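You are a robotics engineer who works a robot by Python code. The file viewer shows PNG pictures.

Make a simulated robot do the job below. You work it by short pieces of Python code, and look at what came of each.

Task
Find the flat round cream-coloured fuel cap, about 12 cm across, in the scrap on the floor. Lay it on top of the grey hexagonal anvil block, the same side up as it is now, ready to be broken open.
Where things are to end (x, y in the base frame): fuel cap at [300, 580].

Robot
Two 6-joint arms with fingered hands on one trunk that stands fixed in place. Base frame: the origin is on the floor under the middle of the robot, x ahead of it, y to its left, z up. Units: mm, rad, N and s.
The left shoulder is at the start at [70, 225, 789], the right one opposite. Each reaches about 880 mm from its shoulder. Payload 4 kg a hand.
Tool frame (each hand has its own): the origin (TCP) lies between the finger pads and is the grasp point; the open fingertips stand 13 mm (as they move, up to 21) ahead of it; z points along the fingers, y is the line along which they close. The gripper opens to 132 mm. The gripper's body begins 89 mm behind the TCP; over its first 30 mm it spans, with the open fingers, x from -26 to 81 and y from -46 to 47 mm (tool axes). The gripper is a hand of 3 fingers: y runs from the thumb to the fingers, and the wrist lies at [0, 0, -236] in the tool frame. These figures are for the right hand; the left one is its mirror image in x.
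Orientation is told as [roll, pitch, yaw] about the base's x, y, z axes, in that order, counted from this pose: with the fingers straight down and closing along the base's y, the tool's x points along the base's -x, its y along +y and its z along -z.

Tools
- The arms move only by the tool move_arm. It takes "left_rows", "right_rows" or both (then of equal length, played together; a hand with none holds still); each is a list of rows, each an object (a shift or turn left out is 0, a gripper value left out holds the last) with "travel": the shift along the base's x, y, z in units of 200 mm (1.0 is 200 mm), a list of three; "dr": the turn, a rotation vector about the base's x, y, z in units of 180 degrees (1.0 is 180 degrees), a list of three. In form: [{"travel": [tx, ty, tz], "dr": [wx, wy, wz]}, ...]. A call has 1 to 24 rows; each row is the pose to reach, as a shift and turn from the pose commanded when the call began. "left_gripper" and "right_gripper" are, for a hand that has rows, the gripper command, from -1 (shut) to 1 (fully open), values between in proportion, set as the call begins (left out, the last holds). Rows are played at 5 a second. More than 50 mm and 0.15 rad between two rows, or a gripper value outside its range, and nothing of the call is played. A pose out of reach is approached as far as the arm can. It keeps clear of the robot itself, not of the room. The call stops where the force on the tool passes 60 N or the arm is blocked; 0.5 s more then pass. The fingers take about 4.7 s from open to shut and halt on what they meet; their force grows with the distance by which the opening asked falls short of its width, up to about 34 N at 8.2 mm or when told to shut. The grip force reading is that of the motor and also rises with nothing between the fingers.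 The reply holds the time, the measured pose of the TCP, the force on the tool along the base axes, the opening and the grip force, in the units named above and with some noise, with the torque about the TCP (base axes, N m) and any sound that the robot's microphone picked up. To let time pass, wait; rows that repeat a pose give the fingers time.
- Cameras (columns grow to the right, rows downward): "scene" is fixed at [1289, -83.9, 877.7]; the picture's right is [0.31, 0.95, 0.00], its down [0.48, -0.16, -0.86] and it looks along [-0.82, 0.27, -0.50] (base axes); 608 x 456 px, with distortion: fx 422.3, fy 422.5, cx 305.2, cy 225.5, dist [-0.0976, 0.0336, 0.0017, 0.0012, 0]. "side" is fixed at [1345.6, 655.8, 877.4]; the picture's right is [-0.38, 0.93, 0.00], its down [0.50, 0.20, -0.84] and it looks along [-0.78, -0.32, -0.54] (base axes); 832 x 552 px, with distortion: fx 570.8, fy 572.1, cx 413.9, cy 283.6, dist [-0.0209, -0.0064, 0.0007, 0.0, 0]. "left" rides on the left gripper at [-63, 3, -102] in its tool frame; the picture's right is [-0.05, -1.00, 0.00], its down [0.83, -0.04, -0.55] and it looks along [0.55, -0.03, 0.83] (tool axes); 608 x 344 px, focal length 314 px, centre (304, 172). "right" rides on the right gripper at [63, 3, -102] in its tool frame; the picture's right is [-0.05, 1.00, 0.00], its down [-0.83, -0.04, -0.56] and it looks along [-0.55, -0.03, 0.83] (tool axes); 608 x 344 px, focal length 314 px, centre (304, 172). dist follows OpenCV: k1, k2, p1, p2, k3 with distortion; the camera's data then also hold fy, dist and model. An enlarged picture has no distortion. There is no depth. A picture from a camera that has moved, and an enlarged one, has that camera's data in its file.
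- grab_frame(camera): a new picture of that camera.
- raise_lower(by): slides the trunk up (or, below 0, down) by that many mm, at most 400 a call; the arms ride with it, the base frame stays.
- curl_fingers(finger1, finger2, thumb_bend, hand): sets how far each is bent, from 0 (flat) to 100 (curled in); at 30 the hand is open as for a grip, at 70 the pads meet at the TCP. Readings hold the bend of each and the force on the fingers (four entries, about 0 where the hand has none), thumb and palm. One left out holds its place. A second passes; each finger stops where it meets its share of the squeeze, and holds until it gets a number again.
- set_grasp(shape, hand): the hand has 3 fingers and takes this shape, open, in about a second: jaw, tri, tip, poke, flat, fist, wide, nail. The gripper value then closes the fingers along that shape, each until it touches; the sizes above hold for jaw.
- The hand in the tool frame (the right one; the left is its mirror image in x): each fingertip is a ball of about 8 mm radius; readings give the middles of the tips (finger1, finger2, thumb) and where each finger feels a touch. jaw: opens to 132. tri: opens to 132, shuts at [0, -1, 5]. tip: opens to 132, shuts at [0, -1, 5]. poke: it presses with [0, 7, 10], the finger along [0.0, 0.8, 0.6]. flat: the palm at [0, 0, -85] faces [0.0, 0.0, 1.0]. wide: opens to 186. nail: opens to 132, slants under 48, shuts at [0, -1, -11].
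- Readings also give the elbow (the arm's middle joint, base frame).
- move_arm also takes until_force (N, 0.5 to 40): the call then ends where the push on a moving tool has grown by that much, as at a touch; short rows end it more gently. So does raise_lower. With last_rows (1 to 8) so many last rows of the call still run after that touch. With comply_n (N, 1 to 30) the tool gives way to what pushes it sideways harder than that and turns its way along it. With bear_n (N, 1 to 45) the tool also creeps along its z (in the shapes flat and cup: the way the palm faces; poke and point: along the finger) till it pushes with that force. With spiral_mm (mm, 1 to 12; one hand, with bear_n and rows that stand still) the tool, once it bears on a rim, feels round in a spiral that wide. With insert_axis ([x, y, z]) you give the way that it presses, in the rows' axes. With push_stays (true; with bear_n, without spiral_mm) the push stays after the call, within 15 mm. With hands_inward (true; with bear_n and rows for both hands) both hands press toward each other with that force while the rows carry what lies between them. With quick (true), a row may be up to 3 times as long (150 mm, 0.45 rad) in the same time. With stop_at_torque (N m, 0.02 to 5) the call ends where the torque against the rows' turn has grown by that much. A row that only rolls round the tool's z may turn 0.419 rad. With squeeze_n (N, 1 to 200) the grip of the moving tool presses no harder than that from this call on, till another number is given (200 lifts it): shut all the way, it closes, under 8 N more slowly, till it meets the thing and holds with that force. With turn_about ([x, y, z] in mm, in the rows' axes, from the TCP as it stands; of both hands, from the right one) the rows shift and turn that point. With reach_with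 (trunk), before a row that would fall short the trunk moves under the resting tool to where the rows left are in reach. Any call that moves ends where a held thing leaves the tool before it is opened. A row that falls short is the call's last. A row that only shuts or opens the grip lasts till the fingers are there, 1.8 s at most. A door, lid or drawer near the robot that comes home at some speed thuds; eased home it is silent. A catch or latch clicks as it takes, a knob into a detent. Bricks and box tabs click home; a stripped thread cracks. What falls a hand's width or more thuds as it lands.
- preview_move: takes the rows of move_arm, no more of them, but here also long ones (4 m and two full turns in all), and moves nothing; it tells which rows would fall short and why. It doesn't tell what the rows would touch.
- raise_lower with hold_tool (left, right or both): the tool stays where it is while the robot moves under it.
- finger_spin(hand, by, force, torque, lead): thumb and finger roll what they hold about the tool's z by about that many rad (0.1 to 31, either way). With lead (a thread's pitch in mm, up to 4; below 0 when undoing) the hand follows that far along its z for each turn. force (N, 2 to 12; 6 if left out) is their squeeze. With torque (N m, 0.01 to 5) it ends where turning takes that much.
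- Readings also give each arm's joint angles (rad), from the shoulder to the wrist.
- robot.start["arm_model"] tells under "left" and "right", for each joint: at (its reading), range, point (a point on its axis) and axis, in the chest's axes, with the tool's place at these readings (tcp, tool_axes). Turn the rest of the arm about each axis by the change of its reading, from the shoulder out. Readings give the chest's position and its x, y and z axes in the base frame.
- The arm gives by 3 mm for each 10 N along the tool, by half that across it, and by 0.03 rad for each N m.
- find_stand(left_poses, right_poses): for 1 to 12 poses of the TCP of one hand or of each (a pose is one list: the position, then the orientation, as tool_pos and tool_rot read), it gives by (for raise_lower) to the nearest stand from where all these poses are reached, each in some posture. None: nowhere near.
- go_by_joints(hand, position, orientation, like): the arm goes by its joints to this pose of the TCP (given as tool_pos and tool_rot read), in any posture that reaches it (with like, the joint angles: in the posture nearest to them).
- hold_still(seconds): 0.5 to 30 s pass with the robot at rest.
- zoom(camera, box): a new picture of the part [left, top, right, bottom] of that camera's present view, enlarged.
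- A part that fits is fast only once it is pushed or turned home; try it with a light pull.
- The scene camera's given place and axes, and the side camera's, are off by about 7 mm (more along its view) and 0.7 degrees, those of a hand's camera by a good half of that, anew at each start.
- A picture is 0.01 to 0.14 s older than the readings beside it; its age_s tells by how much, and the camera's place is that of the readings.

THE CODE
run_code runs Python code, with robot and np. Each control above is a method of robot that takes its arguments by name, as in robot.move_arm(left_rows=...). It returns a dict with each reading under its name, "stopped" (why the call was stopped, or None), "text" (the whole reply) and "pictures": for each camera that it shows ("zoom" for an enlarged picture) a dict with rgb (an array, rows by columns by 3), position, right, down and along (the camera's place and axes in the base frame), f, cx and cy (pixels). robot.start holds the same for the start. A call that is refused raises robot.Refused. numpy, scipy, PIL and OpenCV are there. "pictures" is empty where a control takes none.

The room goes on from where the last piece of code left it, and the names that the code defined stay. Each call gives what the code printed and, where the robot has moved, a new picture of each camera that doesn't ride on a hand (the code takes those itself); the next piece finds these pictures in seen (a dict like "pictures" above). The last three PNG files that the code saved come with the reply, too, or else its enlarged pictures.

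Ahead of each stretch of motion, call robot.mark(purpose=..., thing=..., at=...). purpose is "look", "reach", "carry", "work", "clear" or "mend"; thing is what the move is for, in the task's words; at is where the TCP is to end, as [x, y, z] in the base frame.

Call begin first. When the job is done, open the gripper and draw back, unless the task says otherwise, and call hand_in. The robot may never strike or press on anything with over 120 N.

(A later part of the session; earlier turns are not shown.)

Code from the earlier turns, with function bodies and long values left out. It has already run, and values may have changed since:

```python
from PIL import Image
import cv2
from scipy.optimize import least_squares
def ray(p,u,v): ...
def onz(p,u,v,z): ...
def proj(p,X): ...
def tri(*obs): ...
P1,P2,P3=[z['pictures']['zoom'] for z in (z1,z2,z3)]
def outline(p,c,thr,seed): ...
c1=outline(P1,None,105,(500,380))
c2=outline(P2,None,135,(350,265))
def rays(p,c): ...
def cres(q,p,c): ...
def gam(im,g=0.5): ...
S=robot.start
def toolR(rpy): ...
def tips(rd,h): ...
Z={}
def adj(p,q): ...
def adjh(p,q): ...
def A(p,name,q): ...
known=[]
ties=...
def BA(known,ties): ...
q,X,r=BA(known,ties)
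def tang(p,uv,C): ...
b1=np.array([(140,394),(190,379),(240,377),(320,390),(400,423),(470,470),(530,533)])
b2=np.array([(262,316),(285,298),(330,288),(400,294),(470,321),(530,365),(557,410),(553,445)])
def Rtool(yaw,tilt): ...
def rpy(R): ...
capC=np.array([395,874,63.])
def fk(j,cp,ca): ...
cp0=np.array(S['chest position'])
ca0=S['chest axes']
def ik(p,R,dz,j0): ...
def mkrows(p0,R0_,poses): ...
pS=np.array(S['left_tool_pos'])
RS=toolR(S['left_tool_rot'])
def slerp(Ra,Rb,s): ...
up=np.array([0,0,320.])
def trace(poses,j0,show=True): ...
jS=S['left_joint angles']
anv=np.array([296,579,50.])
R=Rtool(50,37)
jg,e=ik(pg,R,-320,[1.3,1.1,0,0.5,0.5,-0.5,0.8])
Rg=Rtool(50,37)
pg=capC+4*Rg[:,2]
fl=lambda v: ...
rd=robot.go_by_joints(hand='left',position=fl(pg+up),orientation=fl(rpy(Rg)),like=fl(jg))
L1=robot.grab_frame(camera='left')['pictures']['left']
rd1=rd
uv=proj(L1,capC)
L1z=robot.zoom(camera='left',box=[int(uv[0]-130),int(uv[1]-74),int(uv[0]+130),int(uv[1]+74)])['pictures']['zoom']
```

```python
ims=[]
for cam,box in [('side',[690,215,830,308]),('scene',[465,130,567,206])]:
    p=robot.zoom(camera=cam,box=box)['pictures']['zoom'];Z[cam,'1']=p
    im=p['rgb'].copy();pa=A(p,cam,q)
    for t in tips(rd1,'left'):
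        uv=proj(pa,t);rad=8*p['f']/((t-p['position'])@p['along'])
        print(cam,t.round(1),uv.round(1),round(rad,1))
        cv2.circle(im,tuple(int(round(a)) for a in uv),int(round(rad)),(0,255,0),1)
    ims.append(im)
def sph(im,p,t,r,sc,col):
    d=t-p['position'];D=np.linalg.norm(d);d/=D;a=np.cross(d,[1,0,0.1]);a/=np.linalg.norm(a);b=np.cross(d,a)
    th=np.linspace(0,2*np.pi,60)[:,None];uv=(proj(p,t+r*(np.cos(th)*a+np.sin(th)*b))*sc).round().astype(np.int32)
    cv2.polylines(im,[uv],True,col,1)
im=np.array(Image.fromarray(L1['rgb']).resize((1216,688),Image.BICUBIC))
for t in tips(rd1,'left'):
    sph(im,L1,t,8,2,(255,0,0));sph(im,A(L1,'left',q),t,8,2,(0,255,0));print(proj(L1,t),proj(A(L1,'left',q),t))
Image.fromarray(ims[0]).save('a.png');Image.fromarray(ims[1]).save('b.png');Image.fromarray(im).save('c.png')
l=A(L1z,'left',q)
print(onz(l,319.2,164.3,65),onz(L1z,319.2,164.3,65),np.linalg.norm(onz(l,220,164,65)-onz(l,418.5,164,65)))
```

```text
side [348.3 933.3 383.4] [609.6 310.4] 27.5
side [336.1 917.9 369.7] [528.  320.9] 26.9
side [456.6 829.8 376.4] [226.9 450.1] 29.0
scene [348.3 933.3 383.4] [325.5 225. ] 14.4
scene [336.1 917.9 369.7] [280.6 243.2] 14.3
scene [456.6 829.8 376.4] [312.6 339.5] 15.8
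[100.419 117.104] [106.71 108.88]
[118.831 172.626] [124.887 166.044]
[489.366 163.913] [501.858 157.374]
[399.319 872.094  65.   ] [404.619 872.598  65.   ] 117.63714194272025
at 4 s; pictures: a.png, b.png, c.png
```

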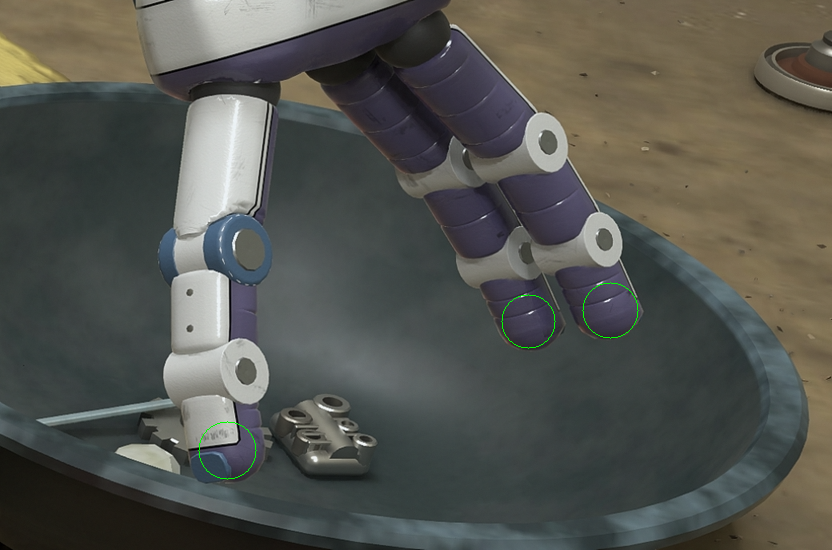

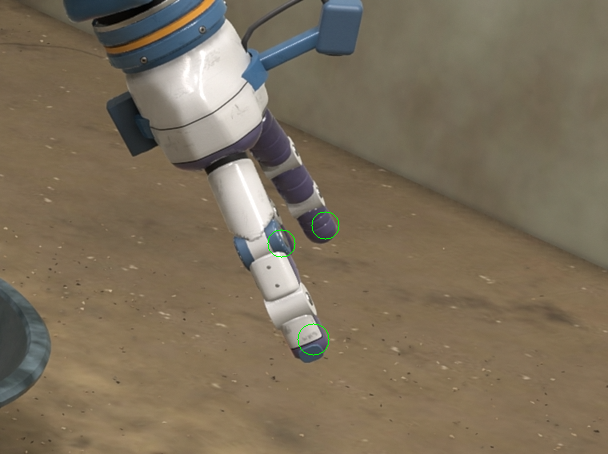

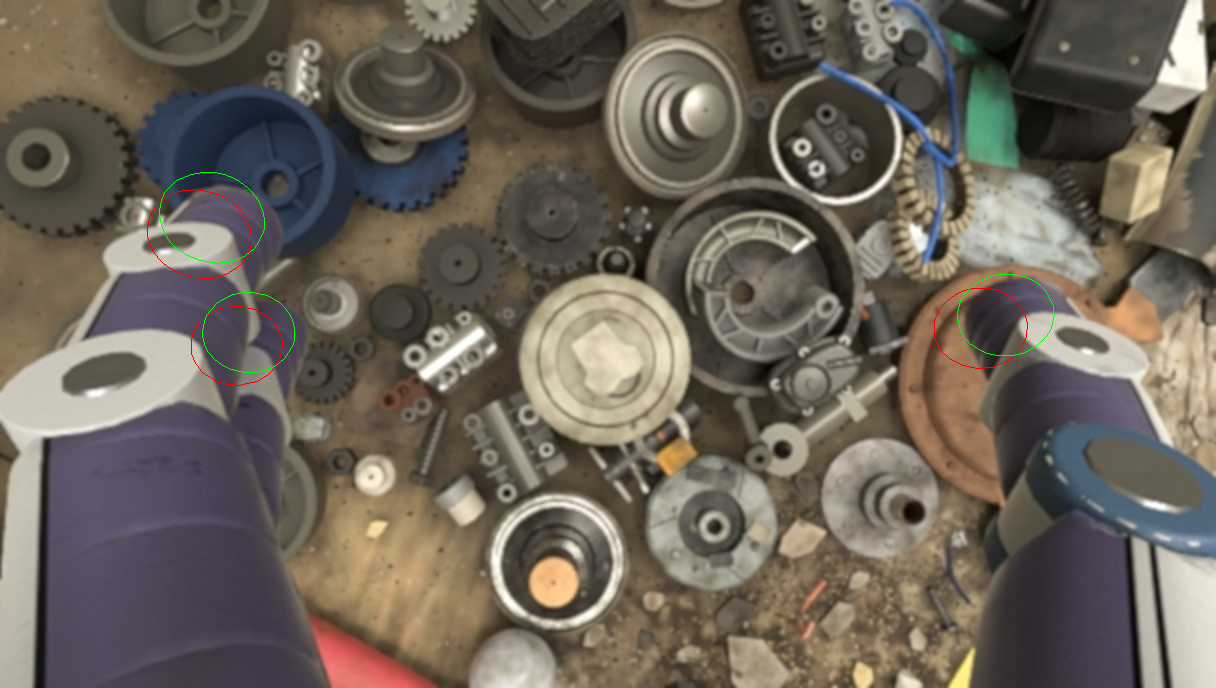

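```python
t1=tips(rd1,'left')
known2=list(known)
for t,uv in zip(t1,[(608,311),(527,321),(228,452)]): known2.append(('side',Z['side','1'],t,uv,3.))
for t,uv in [(t1[0],(321,228)),(t1[2],(309,343))]: known2.append(('scene',Z['scene','1'],t,uv,3.))
for t,uv in zip(t1,[(114,116),(130,171.5),(508.5,161.5)]): known2.append(('left',L1,t,uv,2.))
ties2=list(ties)
for a,b,c in [((471,313),(354,212),(634,241)),((615,217),(292,146),(196,322)),((540,213),(272,157),(274,368)),((620,247),(317,157),(249,274)),((546,248),None,(333,320)),((623,297),None,(312,233)),((274,128),(133,170),(410,638)),((348,160),(171,172),(370,556)),((452,84),(146,112),(94,602)),((92,396),(283,338),(1118,385)),((738,399),(406,209),(297,105)),((164,309),(196,287),(768,505)),((382,456),(394,303),(842,142))]:
    o=[('side',P1,a),('left',L1z,(c[0]/2,c[1]/2))]
    if b:o.append(('scene',P2,b))
    ties2.append((o,None))
q,X,r=BA(known2,ties2);print(q.reshape(3,6));print(X);print(abs(r.fun).max(),r.fun.std())
p1,p2,l1=A(P1,'side',q),A(P2,'scene',q),A(L1z,'left',q)
def edge(p,c,r0,w=12,n=120):
    g=cv2.GaussianBlur(p['rgb'].astype(np.float32)[...,:2].mean(2),(0,0),1);out=[]
    from scipy.ndimage import map_coordinates
    for th in np.linspace(0,2*np.pi,n,endpoint=False):
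        rr=np.arange(r0-w,r0+w,0.25);u=c[0]+rr*np.cos(th);v=c[1]+rr*np.sin(th)
        if u.min()<0 or v.min()<0 or u.max()>g.shape[1]-1 or v.max()>g.shape[0]-1: continue
        i=np.argmin(np.gradient(map_coordinates(g,[v,u],order=3)));out.append((u[i],v[i]))
    return np.array(out)
c3=edge(L1z,(319,164),99,6)
r=least_squares(lambda v:np.r_[cres(v,p1,c1[::6]),cres(v,p2,c2[::4]),cres(v,l1,c3)],[390,890,60,0,0,60],loss='cauchy',f_scale=0.7);print('cap',r.x,np.median(abs(r.fun)))
b3=np.array([(737,130),(752,60),(790,5),(870,385),(950,411),(1010,411)])/2
r=least_squares(lambda v:np.concatenate([cres(np.r_[v[:3],0,0,v[3]],p,b) for p,b in[(p1,b1),(p2,b2),(l1,b3)]]),[520,860,50,80]);print('big',r.x,r.fun.round(1))
T=[(p2,(215,236.7)),(p2,(207.3,266.7)),(p2,(390.7,275)),(p2,(388.3,288)),(p1,(243,333)),(p1,(232,373)),(p1,(553,408)),(p1,(520,497))]
r=least_squares(lambda v:[tang(p,uv,v[:2])-v[2] for p,uv in T],[390,880,50]);print('under',r.x)
```

```text
[[ 1.116  0.126  2.338 -0.01  -0.003  0.001]
 [ 7.176  0.831  3.15   0.    -0.001  0.002]
 [-6.018 -0.246  1.952 -0.007  0.     0.002]]
[[ 255.077  574.988   45.15 ]
 [ 246.542  460.066    8.292]
 [ 287.289  503.13    40.02 ]
 [ 291.709  644.58    40.054]
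 [ 206.145  505.839   40.88 ]
 [ 286.941  503.981    0.325]
 [ 330.363  574.098    1.326]
 [ 141.389  494.845    4.294]
 [ 156.648  459.574    3.886]
 [ 397.76   876.029   65.335]
 [ 411.966  895.57    79.08 ]
 [ 290.402  960.349   38.084]
 [ 302.069  933.48    41.374]
 [ 313.152  959.622   43.191]
 [ 325.56   933.407   44.683]
 [ 336.056  959.856   39.167]
 [ 284.258  840.924   38.179]
 [ 288.458  868.473   34.1  ]
 [ 207.737  911.341   21.231]
 [ 498.052  776.068   76.524]
 [ 355.458 1000.401   21.339]
 [ 397.63   804.944   33.211]
 [ 477.188  871.136   64.196]]
8.331518286341684 0.8144204691989531
cap [398.174 874.118  68.699   0.004  -0.004  58.003] 0.22508814351625261
big [516.122 849.401  47.718  79.146] [-2.  -0.2  0.8  2.   1.8  1.2  0.7  0.1  0.9  0.8  0.4 -2.4 -3.  -0.2  3.7 -1.1  0.1 -1.1 -0.6 -0.7 -1.2]
under [393.271 884.572  50.126]
at 4 s; pictures: none, as the robot has not moved
```

```python
robot.mark(purpose='reach',thing='fuel cap',at=[400,876,63])
rd=robot.raise_lower(by=-270);print(rd['text']);rd2=rd
L2=robot.grab_frame(camera='left')['pictures']['left']
Image.fromarray(L2['rgb']).resize((1216,688),Image.BICUBIC).save('a.png')
def ztips(cam,box,rd,name):
    p=robot.zoom(camera=cam,box=box)['pictures']['zoom']
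    im=p['rgb'].copy();pa=A(p,cam,q)
    for t in tips(rd,'left'):
        sph(im,pa,t,8,1,(0,255,0));print(cam,t.round(1),proj(pa,t).round(1))
    Image.fromarray(im).save(name);return p
Z['side',2]=ztips('side',[635,350,785,450],rd,'b.png');Z['scene',2]=ztips('scene',[445,215,547,291],rd,'c.png')
```

```text
time: 7.5
left_tool_pos: [396.5, 875.8, 109.9]
left_tool_rot: [0.004, -0.641, 0.874]
left_ft_force: [-0.3, 0.1, -0.4]
left_ft_torque: [0.02, 0.0, 0.02]
left_grip_width: 132.1
left_grasp_force: 0.1
left_shape: jaw
left_bend: [30.0, 30.0, 30.0]
left_finger forces: [0.0, 0.0, 0.1, 0.1, 0.1, 0.0]
left_fingertips: [[-12.0, 74.1, 5.2], [12.0, 73.6, 4.5], [0.1, -75.4, 4.3]]
left_joint angles: [1.489, 1.143, 0.0, 0.635, 0.742, -0.344, 0.698]
left_elbow: [200.5, 517.6, 476.3]
right_tool_pos: [658.9, -225.4, 297.0]
right_tool_rot: [0.001, 0.004, 0.001]
right_ft_force: [1.2, -0.2, 0.3]
right_ft_torque: [-0.01, 0.01, -0.03]
right_grip_width: 132.2
right_grasp_force: 0.0
right_shape: jaw
right_bend: [30.0, 30.0, 30.0]
right_finger forces: [0.0, 0.1, 0.0, 0.0, 0.1, 0.1]
right_fingertips: [[11.8, 74.4, 5.1], [-12.2, 74.0, 5.3], [0.0, -74.5, 4.0]]
right_joint angles: [2.152, 0.0, 0.0, 1.079, 0.0, -1.056, -1.571]
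right_elbow: [353.0, -226.7, 671.8]
trunk travel left (down, up): [-52.0, 788.0]
chest position: [10.9, -0.9, 519.1]
chest axes: [[0.9998, -0.0001, -0.0192], [0.0001, 1.0, -0.0001], [0.0192, 0.0001, 0.9998]]
side [347.7 933.  113.1] [604.8 203.7]
side [335.5 917.6  99.4] [543.5 199.6]
side [456.  829.5 106.2] [284.  345.8]
scene [347.7 933.  113.1] [326.2 150.5]
scene [335.5 917.6  99.4] [285.9 163.6]
scene [456.  829.5 106.2] [304.1 290.9]
at 8 s; pictures: scene, side, a.png, b.png, c.png
```

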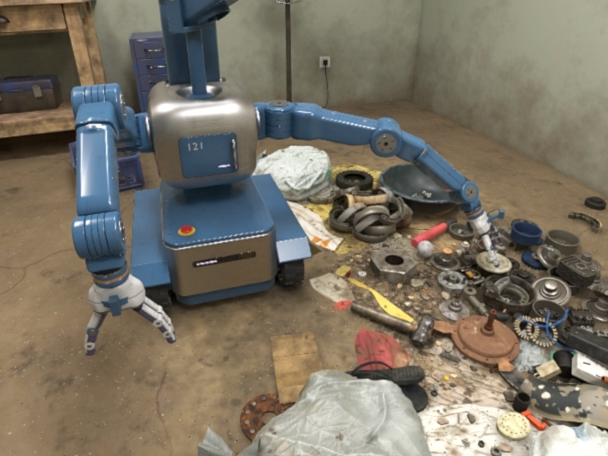

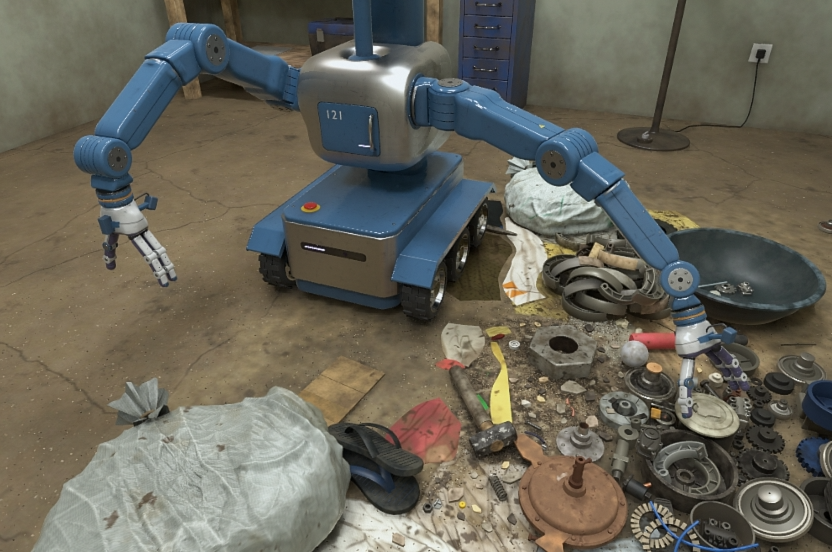

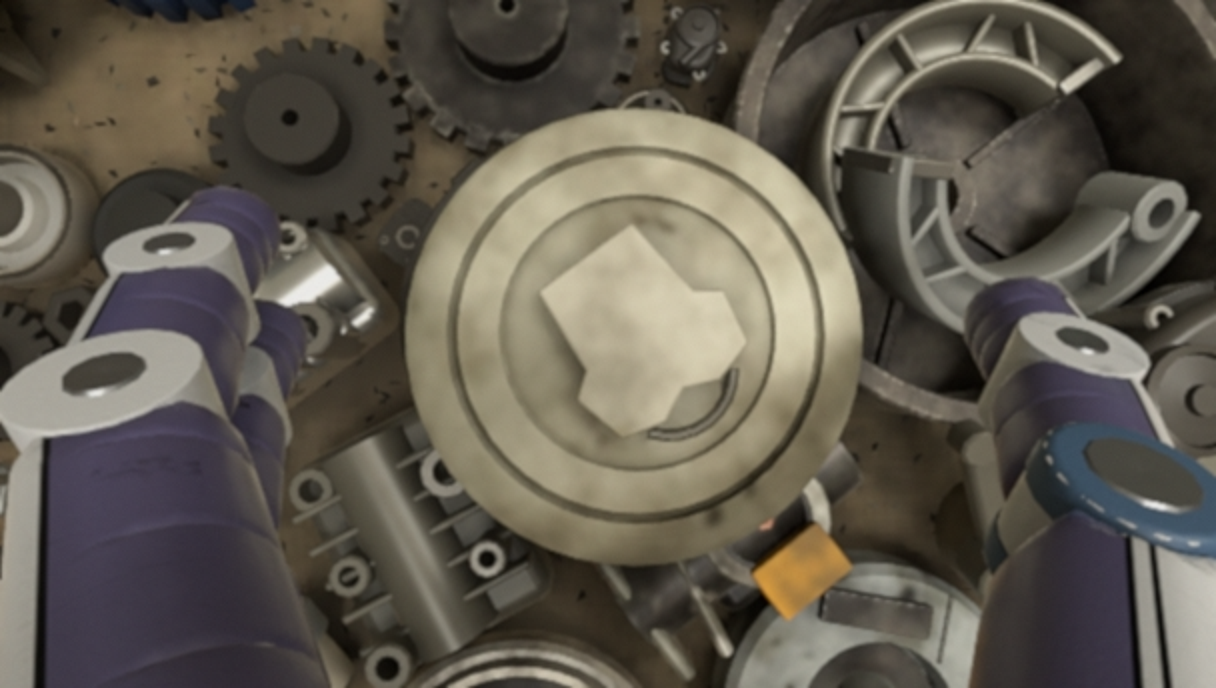

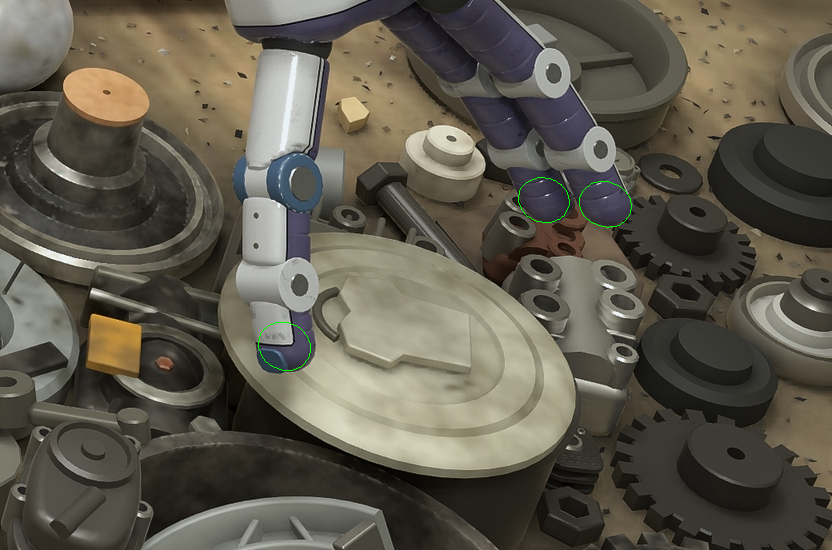

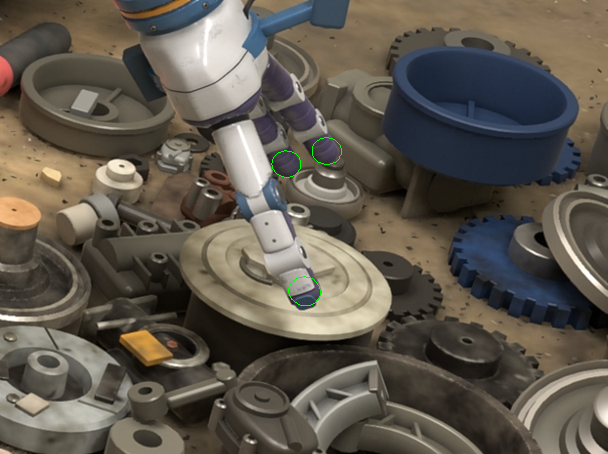

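```python
l2=A(L2,'left',q)
c4=edge(L2,(316.7,168.3),114.5,4)
r=least_squares(lambda v:np.r_[cres(v,p1,c1[::6]),cres(v,p2,c2[::4]),cres(v,l1,c3),cres(v,l2,c4)],[398,874,68,0,0,58],loss='cauchy',f_scale=0.7);print('cap',r.x,np.median(abs(r.fun)))
r=least_squares(lambda v:cres(np.r_[v,0,0,58],l2,c4),[398,874,68],loss='cauchy',f_scale=0.3);print('close',r.x,np.median(abs(r.fun)))
r=least_squares(lambda v:np.r_[cres(np.r_[v[:3],0,0,v[3]],l2,c4),cres(np.r_[v[:3],0,0,v[3]],l1,c3)],[398,874,68,58]);print('hand only',r.x,np.median(abs(r.fun)))
for a,b in [((462,457),(443,474)),((503,537),(487,559)),((330,474),(311,490)),((312,233),(291,237)),((1153,205),(1161,212)),((1101,311),(1159,315))]:
    print(tri((l1,a[0]/2,a[1]/2),(l2,b[0]/2,b[1]/2)))
capC=np.array([398,874,66.5])
Rm=toolR(rd2['left_tool_rot'])
pg2=capC+5*Rm[:,2]+0.7*Rm[:,1];print(pg2)
im=np.array(Image.fromarray(L1z['rgb']).resize((1216,688),Image.BICUBIC))
for t in pg2+np.array(rd2['left_fingertips'])@Rm.T:
    print(t);sph(im,l1,t,9,2,(0,255,0));sph(im,l1,t-25*Rm[:,2],10,2,(255,255,0))
Image.fromarray(im).save('a.png')
```

```text
cap [398.164 874.138  68.633   0.007  -0.005  57.821] 0.29826866641762706
close [398.293 874.422  67.218] 0.07584307235833876
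hand only [398.289 874.347  65.997  58.511] 0.10531920223377256
(array([330.9, 875.9,  39.3]), [np.float64(0.1), np.float64(0.1)])
(array([325.7, 848.2,  37.4]), [np.float64(0.1), np.float64(0.1)])
(array([293.2, 897. ,  28.6]), [np.float64(0.1), np.float64(0.1)])
(array([335.8, 961. ,  34.3]), [np.float64(0.3), np.float64(0.3)])
(array([552.9, 805.3,  38.9]), [np.float64(0.0), np.float64(0.0)])
(array([511.2, 793.9,  64.9]), [np.float64(0.1), np.float64(0.1)])
[399.366 876.754  62.495]
[350.577 933.946  65.741]
[338.35  918.551  51.948]
[458.891 830.425  58.747]
at 8 s; pictures: a.png
```

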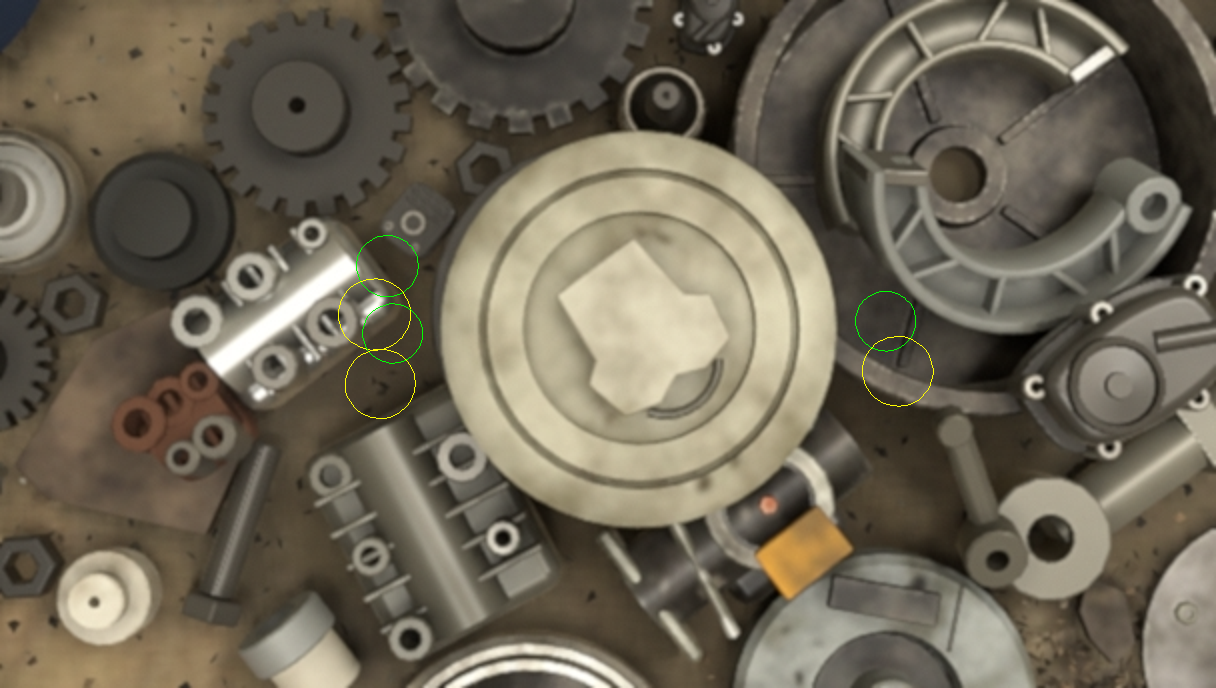

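```python
robot.mark(purpose='reach',thing='fuel cap',at=[399.4,876.8,61.5])
rd=robot.raise_lower(by=-48,until_force=6);rd3=rd
def short(rd):
    print('stopped',rd['stopped'])
    for line in rd['text'].split('\n'):
        if not line.startswith(('right_','chest axes')): print(line)
short(rd)
L3=robot.grab_frame(camera='left')['pictures']['left']
Image.fromarray(L3['rgb']).resize((1216,688),Image.BICUBIC).save('a.png')
Z['side',3]=ztips('side',[635,360,785,460],rd,'b.png');Z['scene',3]=ztips('scene',[445,220,547,296],rd,'c.png')
```

```text
stopped None
time: 11.2
left_tool_pos: [395.3, 876.8, 61.8]
left_tool_rot: [0.006, -0.642, 0.874]
left_ft_force: [0.3, 0.4, 0.4]
left_ft_torque: [0.0, 0.03, -0.01]
left_grip_width: 132.1
left_grasp_force: 0.1
left_shape: jaw
left_bend: [30.0, 30.0, 30.0]
left_finger forces: [0.0, 0.1, 0.0, 0.1, 0.0, 0.1]
left_fingertips: [[-12.0, 74.1, 5.2], [12.0, 73.6, 4.5], [0.1, -75.4, 4.3]]
left_joint angles: [1.475, 1.138, 0.0, 0.627, 0.754, -0.347, 0.698]
left_elbow: [201.2, 518.3, 432.3]
trunk travel left (down, up): [-4.0, 836.0]
chest position: [9.0, -0.3, 470.3]
side [346.4 933.9  65.2] [567.2 245.5]
side [334.2 918.5  51.4] [508.  239.7]
side [454.9 830.5  57.9] [253.1 389.1]
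scene [346.4 933.9  65.2] [307.3 186.6]
scene [334.2 918.5  51.4] [268.  198.9]
scene [454.9 830.5  57.9] [284.4 329.9]
at 11 s; pictures: scene, side, a.png, b.png, c.png
```

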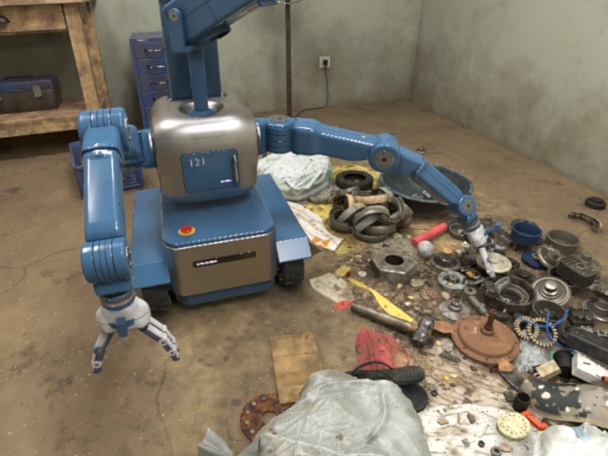

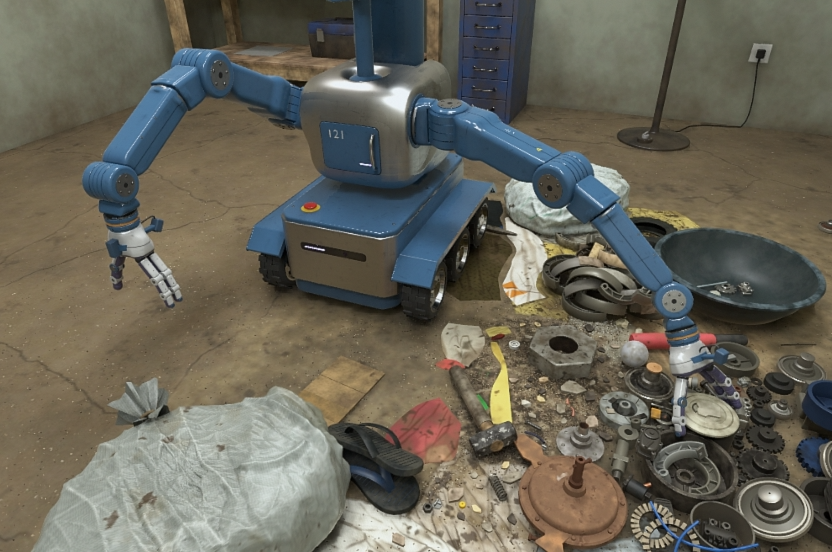

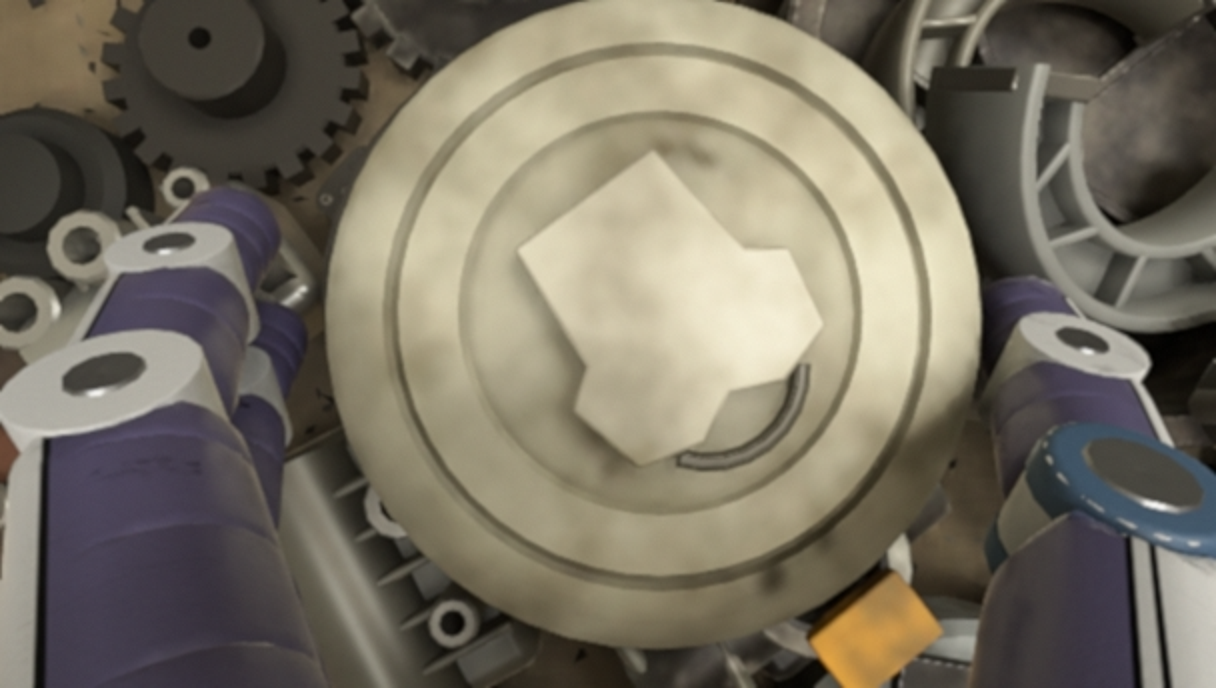

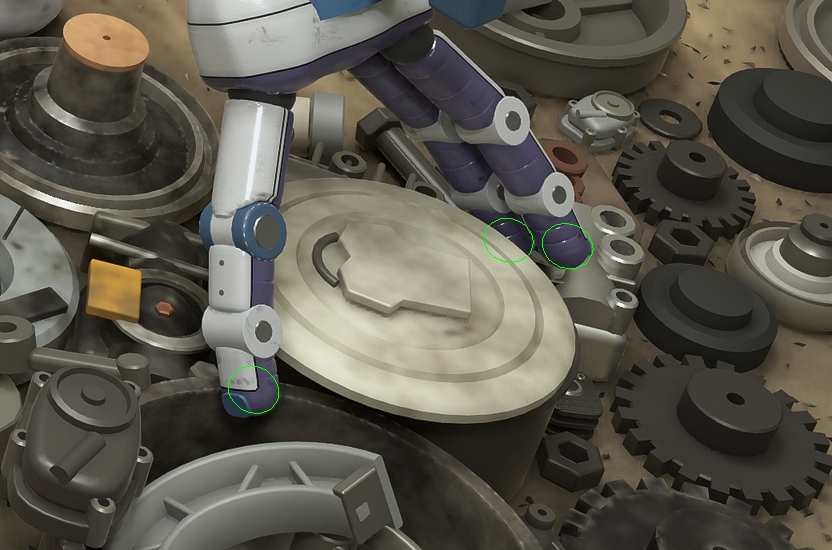

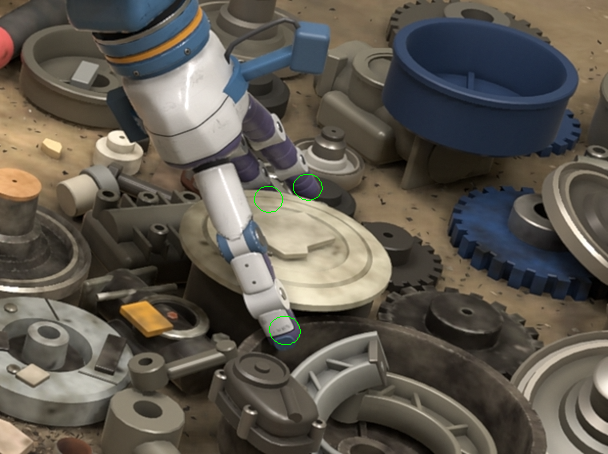

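```python
l3=A(L3,'left',q);c5=edge(L3,(327,160.5),163.5,4)
r=least_squares(lambda v:np.concatenate([cres(np.r_[v[:3],0,0,v[3]],l,c) for l,c in[(l1,c3),(l2,c4),(l3,c5)]]),[398,874,68,58],loss='cauchy',f_scale=0.3);print(r.x)
robot.mark(purpose='reach',thing='fuel cap',at=[399.2,876.8,61.8])
row={'travel':[3.7/200,0,0]}
rd=robot.move_arm(left_rows=[row]*4,left_gripper=-1,squeeze_n=18);rd4=rd
short(rd)
L4=robot.grab_frame(camera='left')['pictures']['left']
Image.fromarray(L4['rgb']).resize((1216,688),Image.BICUBIC).save('a.png')
Z['side',4]=ztips('side',[635,360,785,460],rd,'b.png');Z['scene',4]=ztips('scene',[445,220,547,296],rd,'c.png')
```

```text
[398.413 874.337  66.152  58.43 ]
stopped None
time: 12.5
left_tool_pos: [396.5, 877.2, 62.4]
left_tool_rot: [0.002, -0.641, 0.874]
left_ft_force: [-1.7, 1.9, 0.9]
left_mean force: [-0.66, 0.88, 0.05]
left_ft_torque: [-0.07, -0.08, -0.02]
left_grip_width: 114.4
left_grasp_force: 18.6
left_shape: jaw
left_bend: [36.0, 36.0, 35.0]
left_finger forces: [4.9, 3.9, 0.0, 0.0, 6.7, 0.0]
left_fingertips: [[-12.1, 64.9, 5.2], [12.0, 64.2, 6.2], [0.0, -63.3, 6.4]]
left_touch: [[-10.2, 58.5, -2.8], [10.5, 57.6, 6.7], [-2.8, -55.6, -13.4]]
left_joint angles: [1.461, 1.131, 0.0, 0.611, 0.756, -0.356, 0.712]
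left_elbow: [204.4, 516.6, 427.6]
left joints allow a turn about the tool's z of: [3.665, -2.269]
trunk travel left (down, up): [-4.0, 836.0]
chest position: [9.0, -0.4, 470.3]
side [354.9 928.6  65.6] [552.8 256.4]
side [343.4 913.8  50.4] [494.4 254.8]
side [447.5 839.6  57.2] [280.5 383.1]
scene [354.9 928.6  65.6] [309.7 194.9]
scene [343.4 913.8  50.4] [271.2 209.5]
scene [447.5 839.6  57.2] [288.5 320.6]
at 12 s; pictures: scene, side, a.png, b.png, c.png
```

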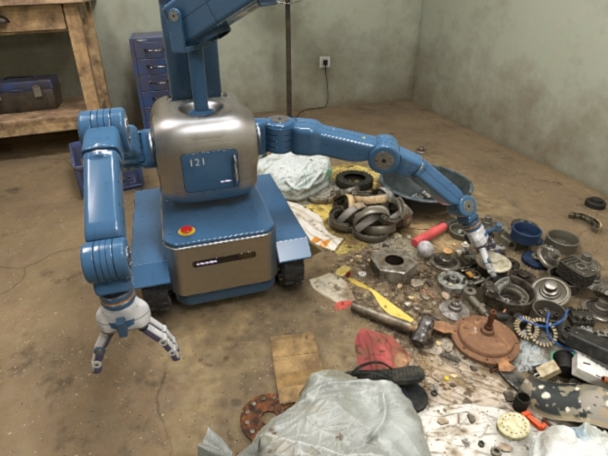

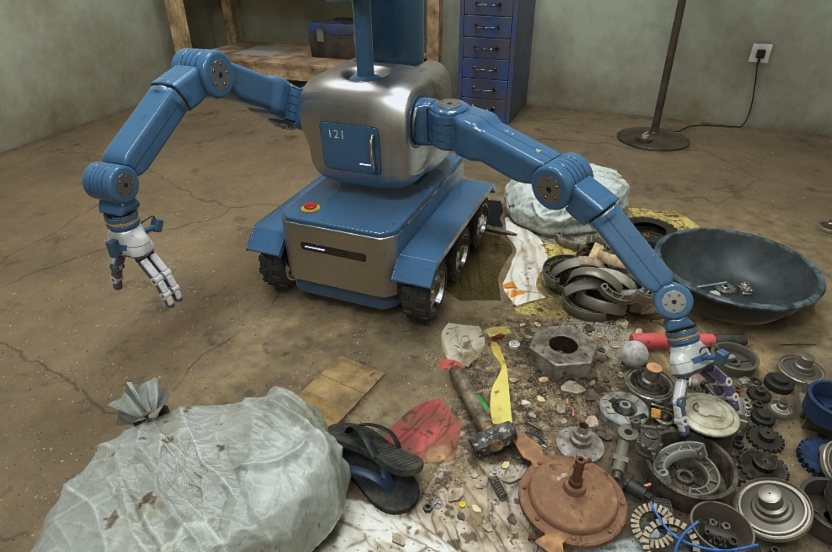

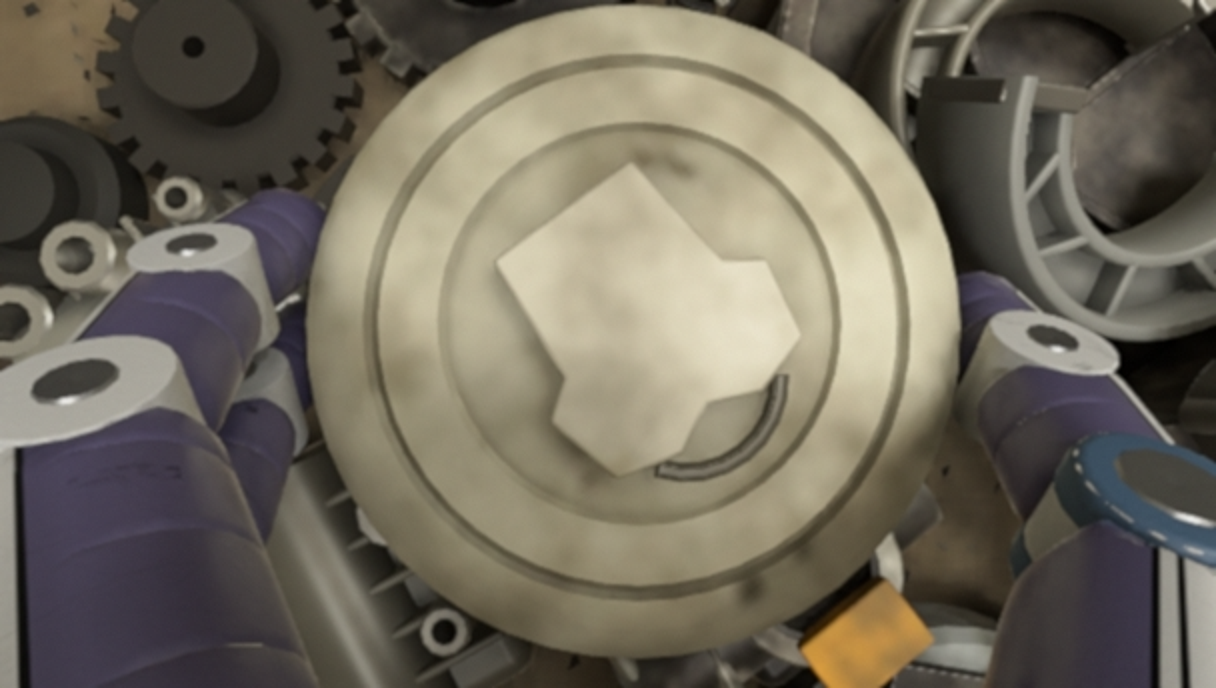

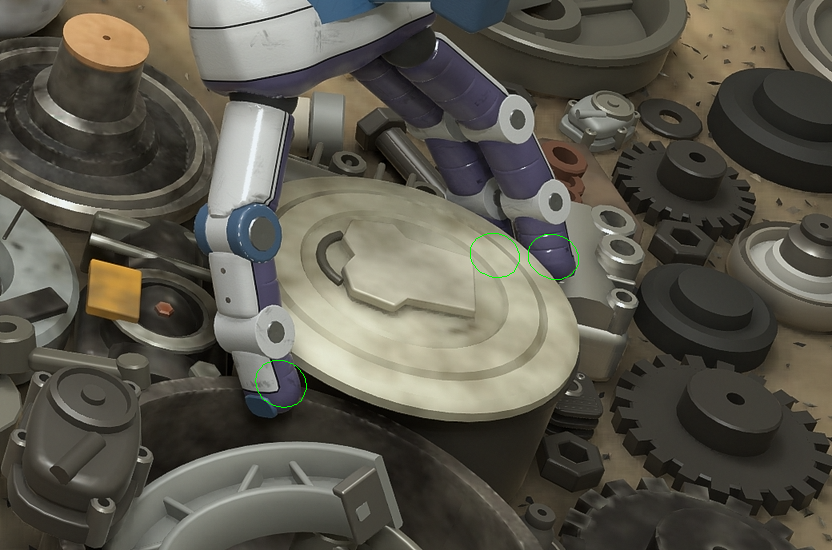

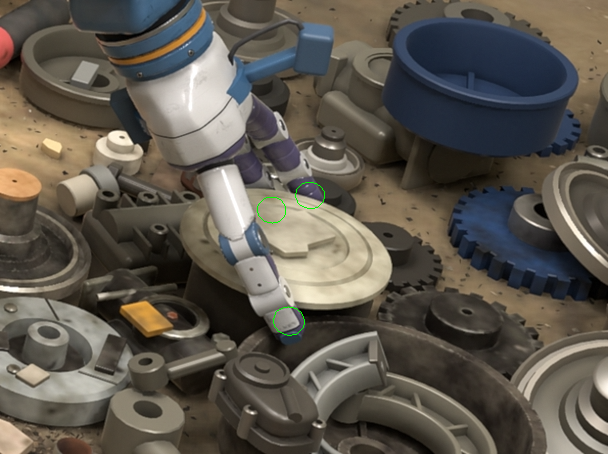

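```python
robot.mark(purpose='carry',thing='fuel cap',at=[297,580,45])
yt=Rm[:,1].copy();yt[2]=0
rows=[{'travel':fl((a*yt+[0,0,b])/200)} for a,b in [(2.5,0),(4,0.5),(5,3),(5,9),(5,18),(5,28)]]
rd=robot.move_arm(left_rows=rows);rd5=rd
short(rd)
L5=robot.grab_frame(camera='left')['pictures']['left']
Image.fromarray(L5['rgb']).resize((1216,688),Image.BICUBIC).save('a.png')
Z['side',5]=ztips('side',[635,350,785,450],rd,'b.png');Z['scene',5]=ztips('scene',[445,220,547,296],rd,'c.png')
```

```text
stopped None
time: 14.3
left_tool_pos: [397.1, 879.1, 89.5]
left_tool_rot: [0.003, -0.64, 0.873]
left_ft_force: [0.6, 0.5, -2.8]
left_ft_torque: [0.05, -0.05, 0.02]
left_grip_width: 109.0
left_grasp_force: 18.3
left_shape: jaw
left_bend: [37.0, 38.0, 37.0]
left_finger forces: [10.3, 7.8, 0.0, 0.1, 18.0, 0.0]
left_fingertips: [[-11.7, 62.6, 5.0], [12.1, 59.4, 6.2], [0.4, -61.7, 4.9]]
left_touch: [[-10.1, 58.1, -2.8], [10.0, 58.0, -7.5], [-2.2, -55.7, -15.3]]
left_joint angles: [1.688, 1.208, 0.0, 0.705, 0.389, -0.316, 0.874]
left_elbow: [187.5, 526.4, 453.9]
left joints allow a turn about the tool's z of: [3.84, -2.094]
trunk travel left (down, up): [-4.0, 836.0]
chest position: [9.1, -0.2, 470.2]
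side [357.  928.7  92.6] [576.1 260.1]
side [347.6 912.6  77.4] [512.6 262.4]
side [446.1 841.5  85.2] [306.9 379.5]
scene [357.  928.7  92.6] [322.8 159.6]
scene [347.6 912.6  77.4] [284.3 176.8]
scene [446.1 841.5  85.2] [301.1 278.7]
at 14 s; pictures: scene, side, a.png, b.png, c.png
```

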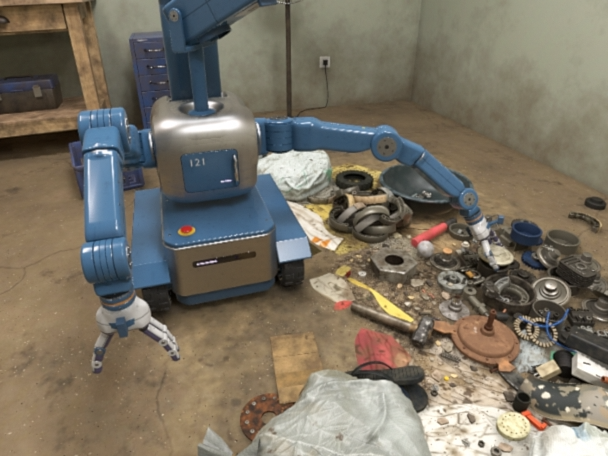

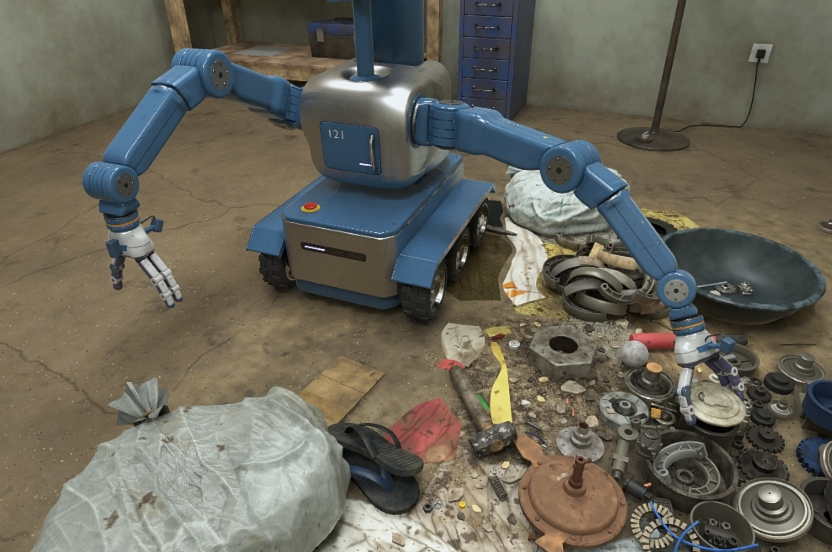

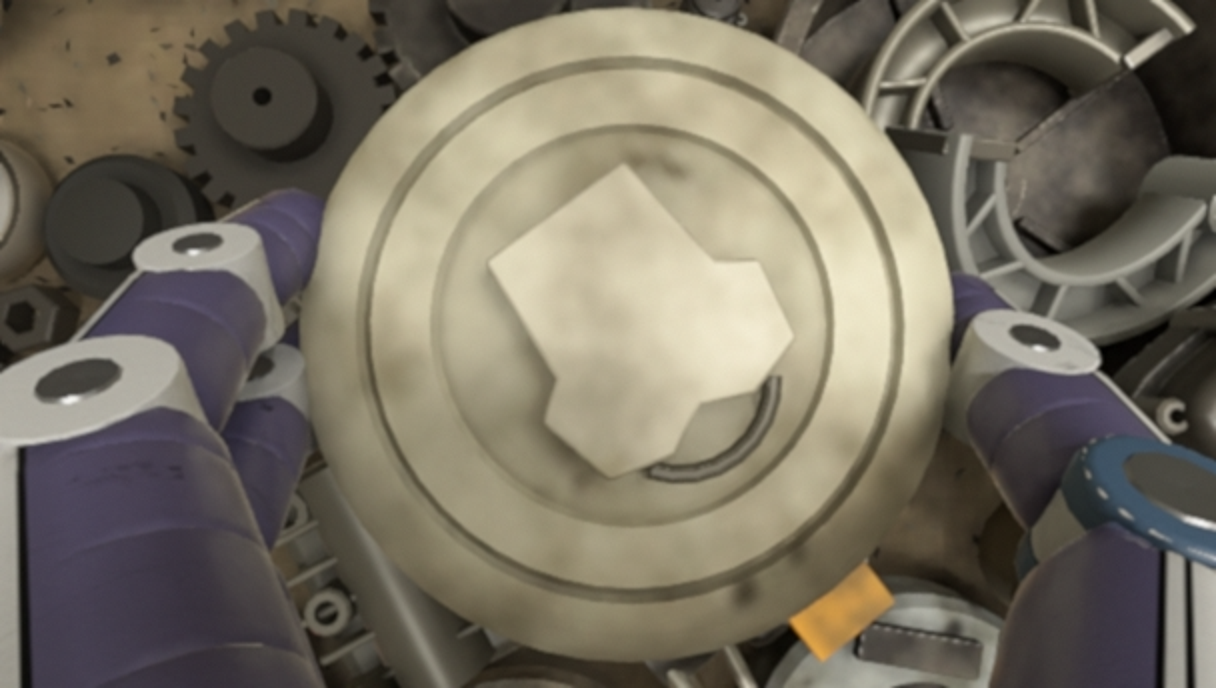

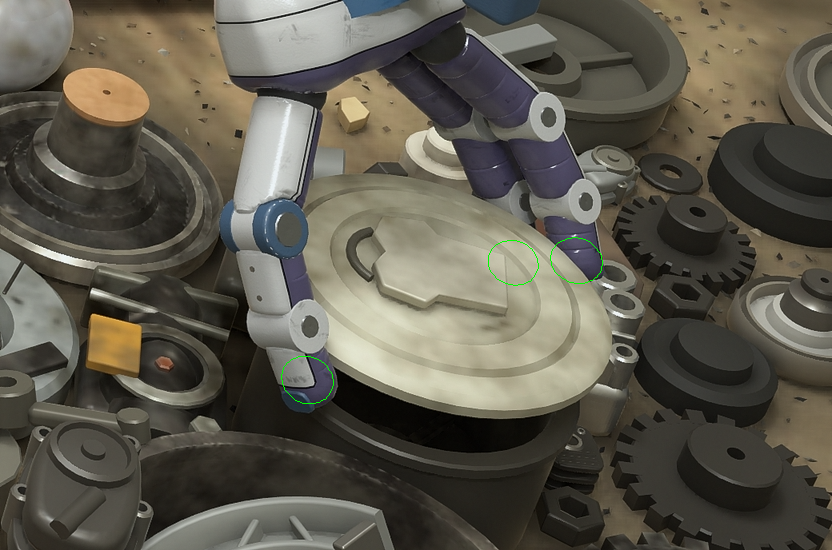

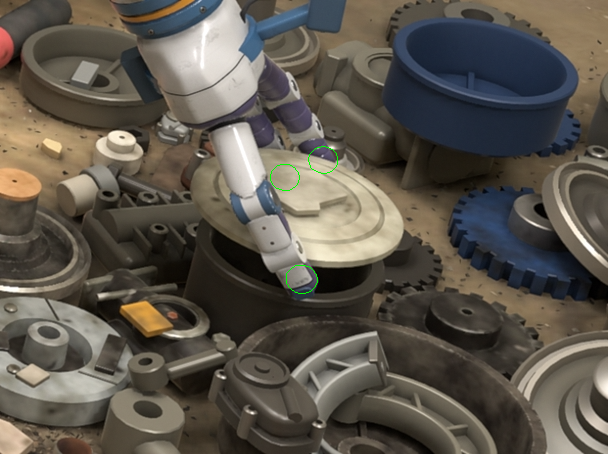

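```python
robot.mark(purpose='carry',thing='fuel cap',at=[297,580,45])
rd=robot.raise_lower(by=180);rd6=rd
short(rd)
L6=robot.grab_frame(camera='left')['pictures']['left']
Image.fromarray(L6['rgb']).resize((1216,688),Image.BICUBIC).save('a.png')
def projd(cam,X):
    p=A(S['pictures'][cam],cam,q);d=np.array(X,float)-p['position'];c=np.array([[d@p['right'],d@p['down'],d@p['along']]])
    K=np.array([[p['f'],0,p['cx']],[0,p['fy'],p['cy']],[0,0,1]])
    return cv2.projectPoints(c,np.zeros(3),np.zeros(3),K,np.array(p['dist']))[0][0,0]
def boxat(cam,X,k=1):
    u,v=projd(cam,X);w,h=(75*k,50*k) if cam=='side' else (51*k,38*k)
    return [int(u-w),int(v-h),int(u+w),int(v+h)]
Z['side',6]=ztips('side',boxat('side',rd['left_tool_pos']),rd,'b.png');Z['scene',6]=ztips('scene',boxat('scene',rd['left_tool_pos']),rd,'c.png')
```

```text
stopped None
time: 17.1
left_tool_pos: [396.4, 878.9, 268.7]
left_tool_rot: [-0.005, -0.641, 0.877]
left_ft_force: [0.1, 0.3, -1.6]
left_ft_torque: [-0.04, -0.01, -0.01]
left_grip_width: 109.0
left_grasp_force: 18.2
left_shape: jaw
left_bend: [37.0, 38.0, 37.0]
left_finger forces: [10.3, 7.8, 0.0, 0.1, 17.9, 0.0]
left_fingertips: [[-11.7, 62.6, 5.0], [12.1, 59.4, 6.2], [0.4, -61.7, 4.9]]
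left_touch: [[-9.5, 58.0, -2.1], [10.6, 57.5, -6.7], [-1.4, -55.9, -15.6]]
left_joint angles: [1.712, 1.225, 0.0, 0.723, 0.384, -0.311, 0.857]
left_elbow: [182.2, 530.6, 635.2]
trunk travel left (down, up): [-184.0, 656.0]
chest position: [13.0, -0.3, 650.8]
side [356.3 928.6 271.4] [579.5 232.3]
side [347.  912.4 256.3] [506.9 242.9]
side [445.4 841.3 264.8] [290.9 345.7]
scene [356.3 928.6 271.4] [324.9 185.8]
scene [347.  912.4 256.3] [283.5 206.3]
scene [445.4 841.3 264.8] [307.4 292. ]
at 17 s; pictures: scene, side, a.png, b.png, c.png
```

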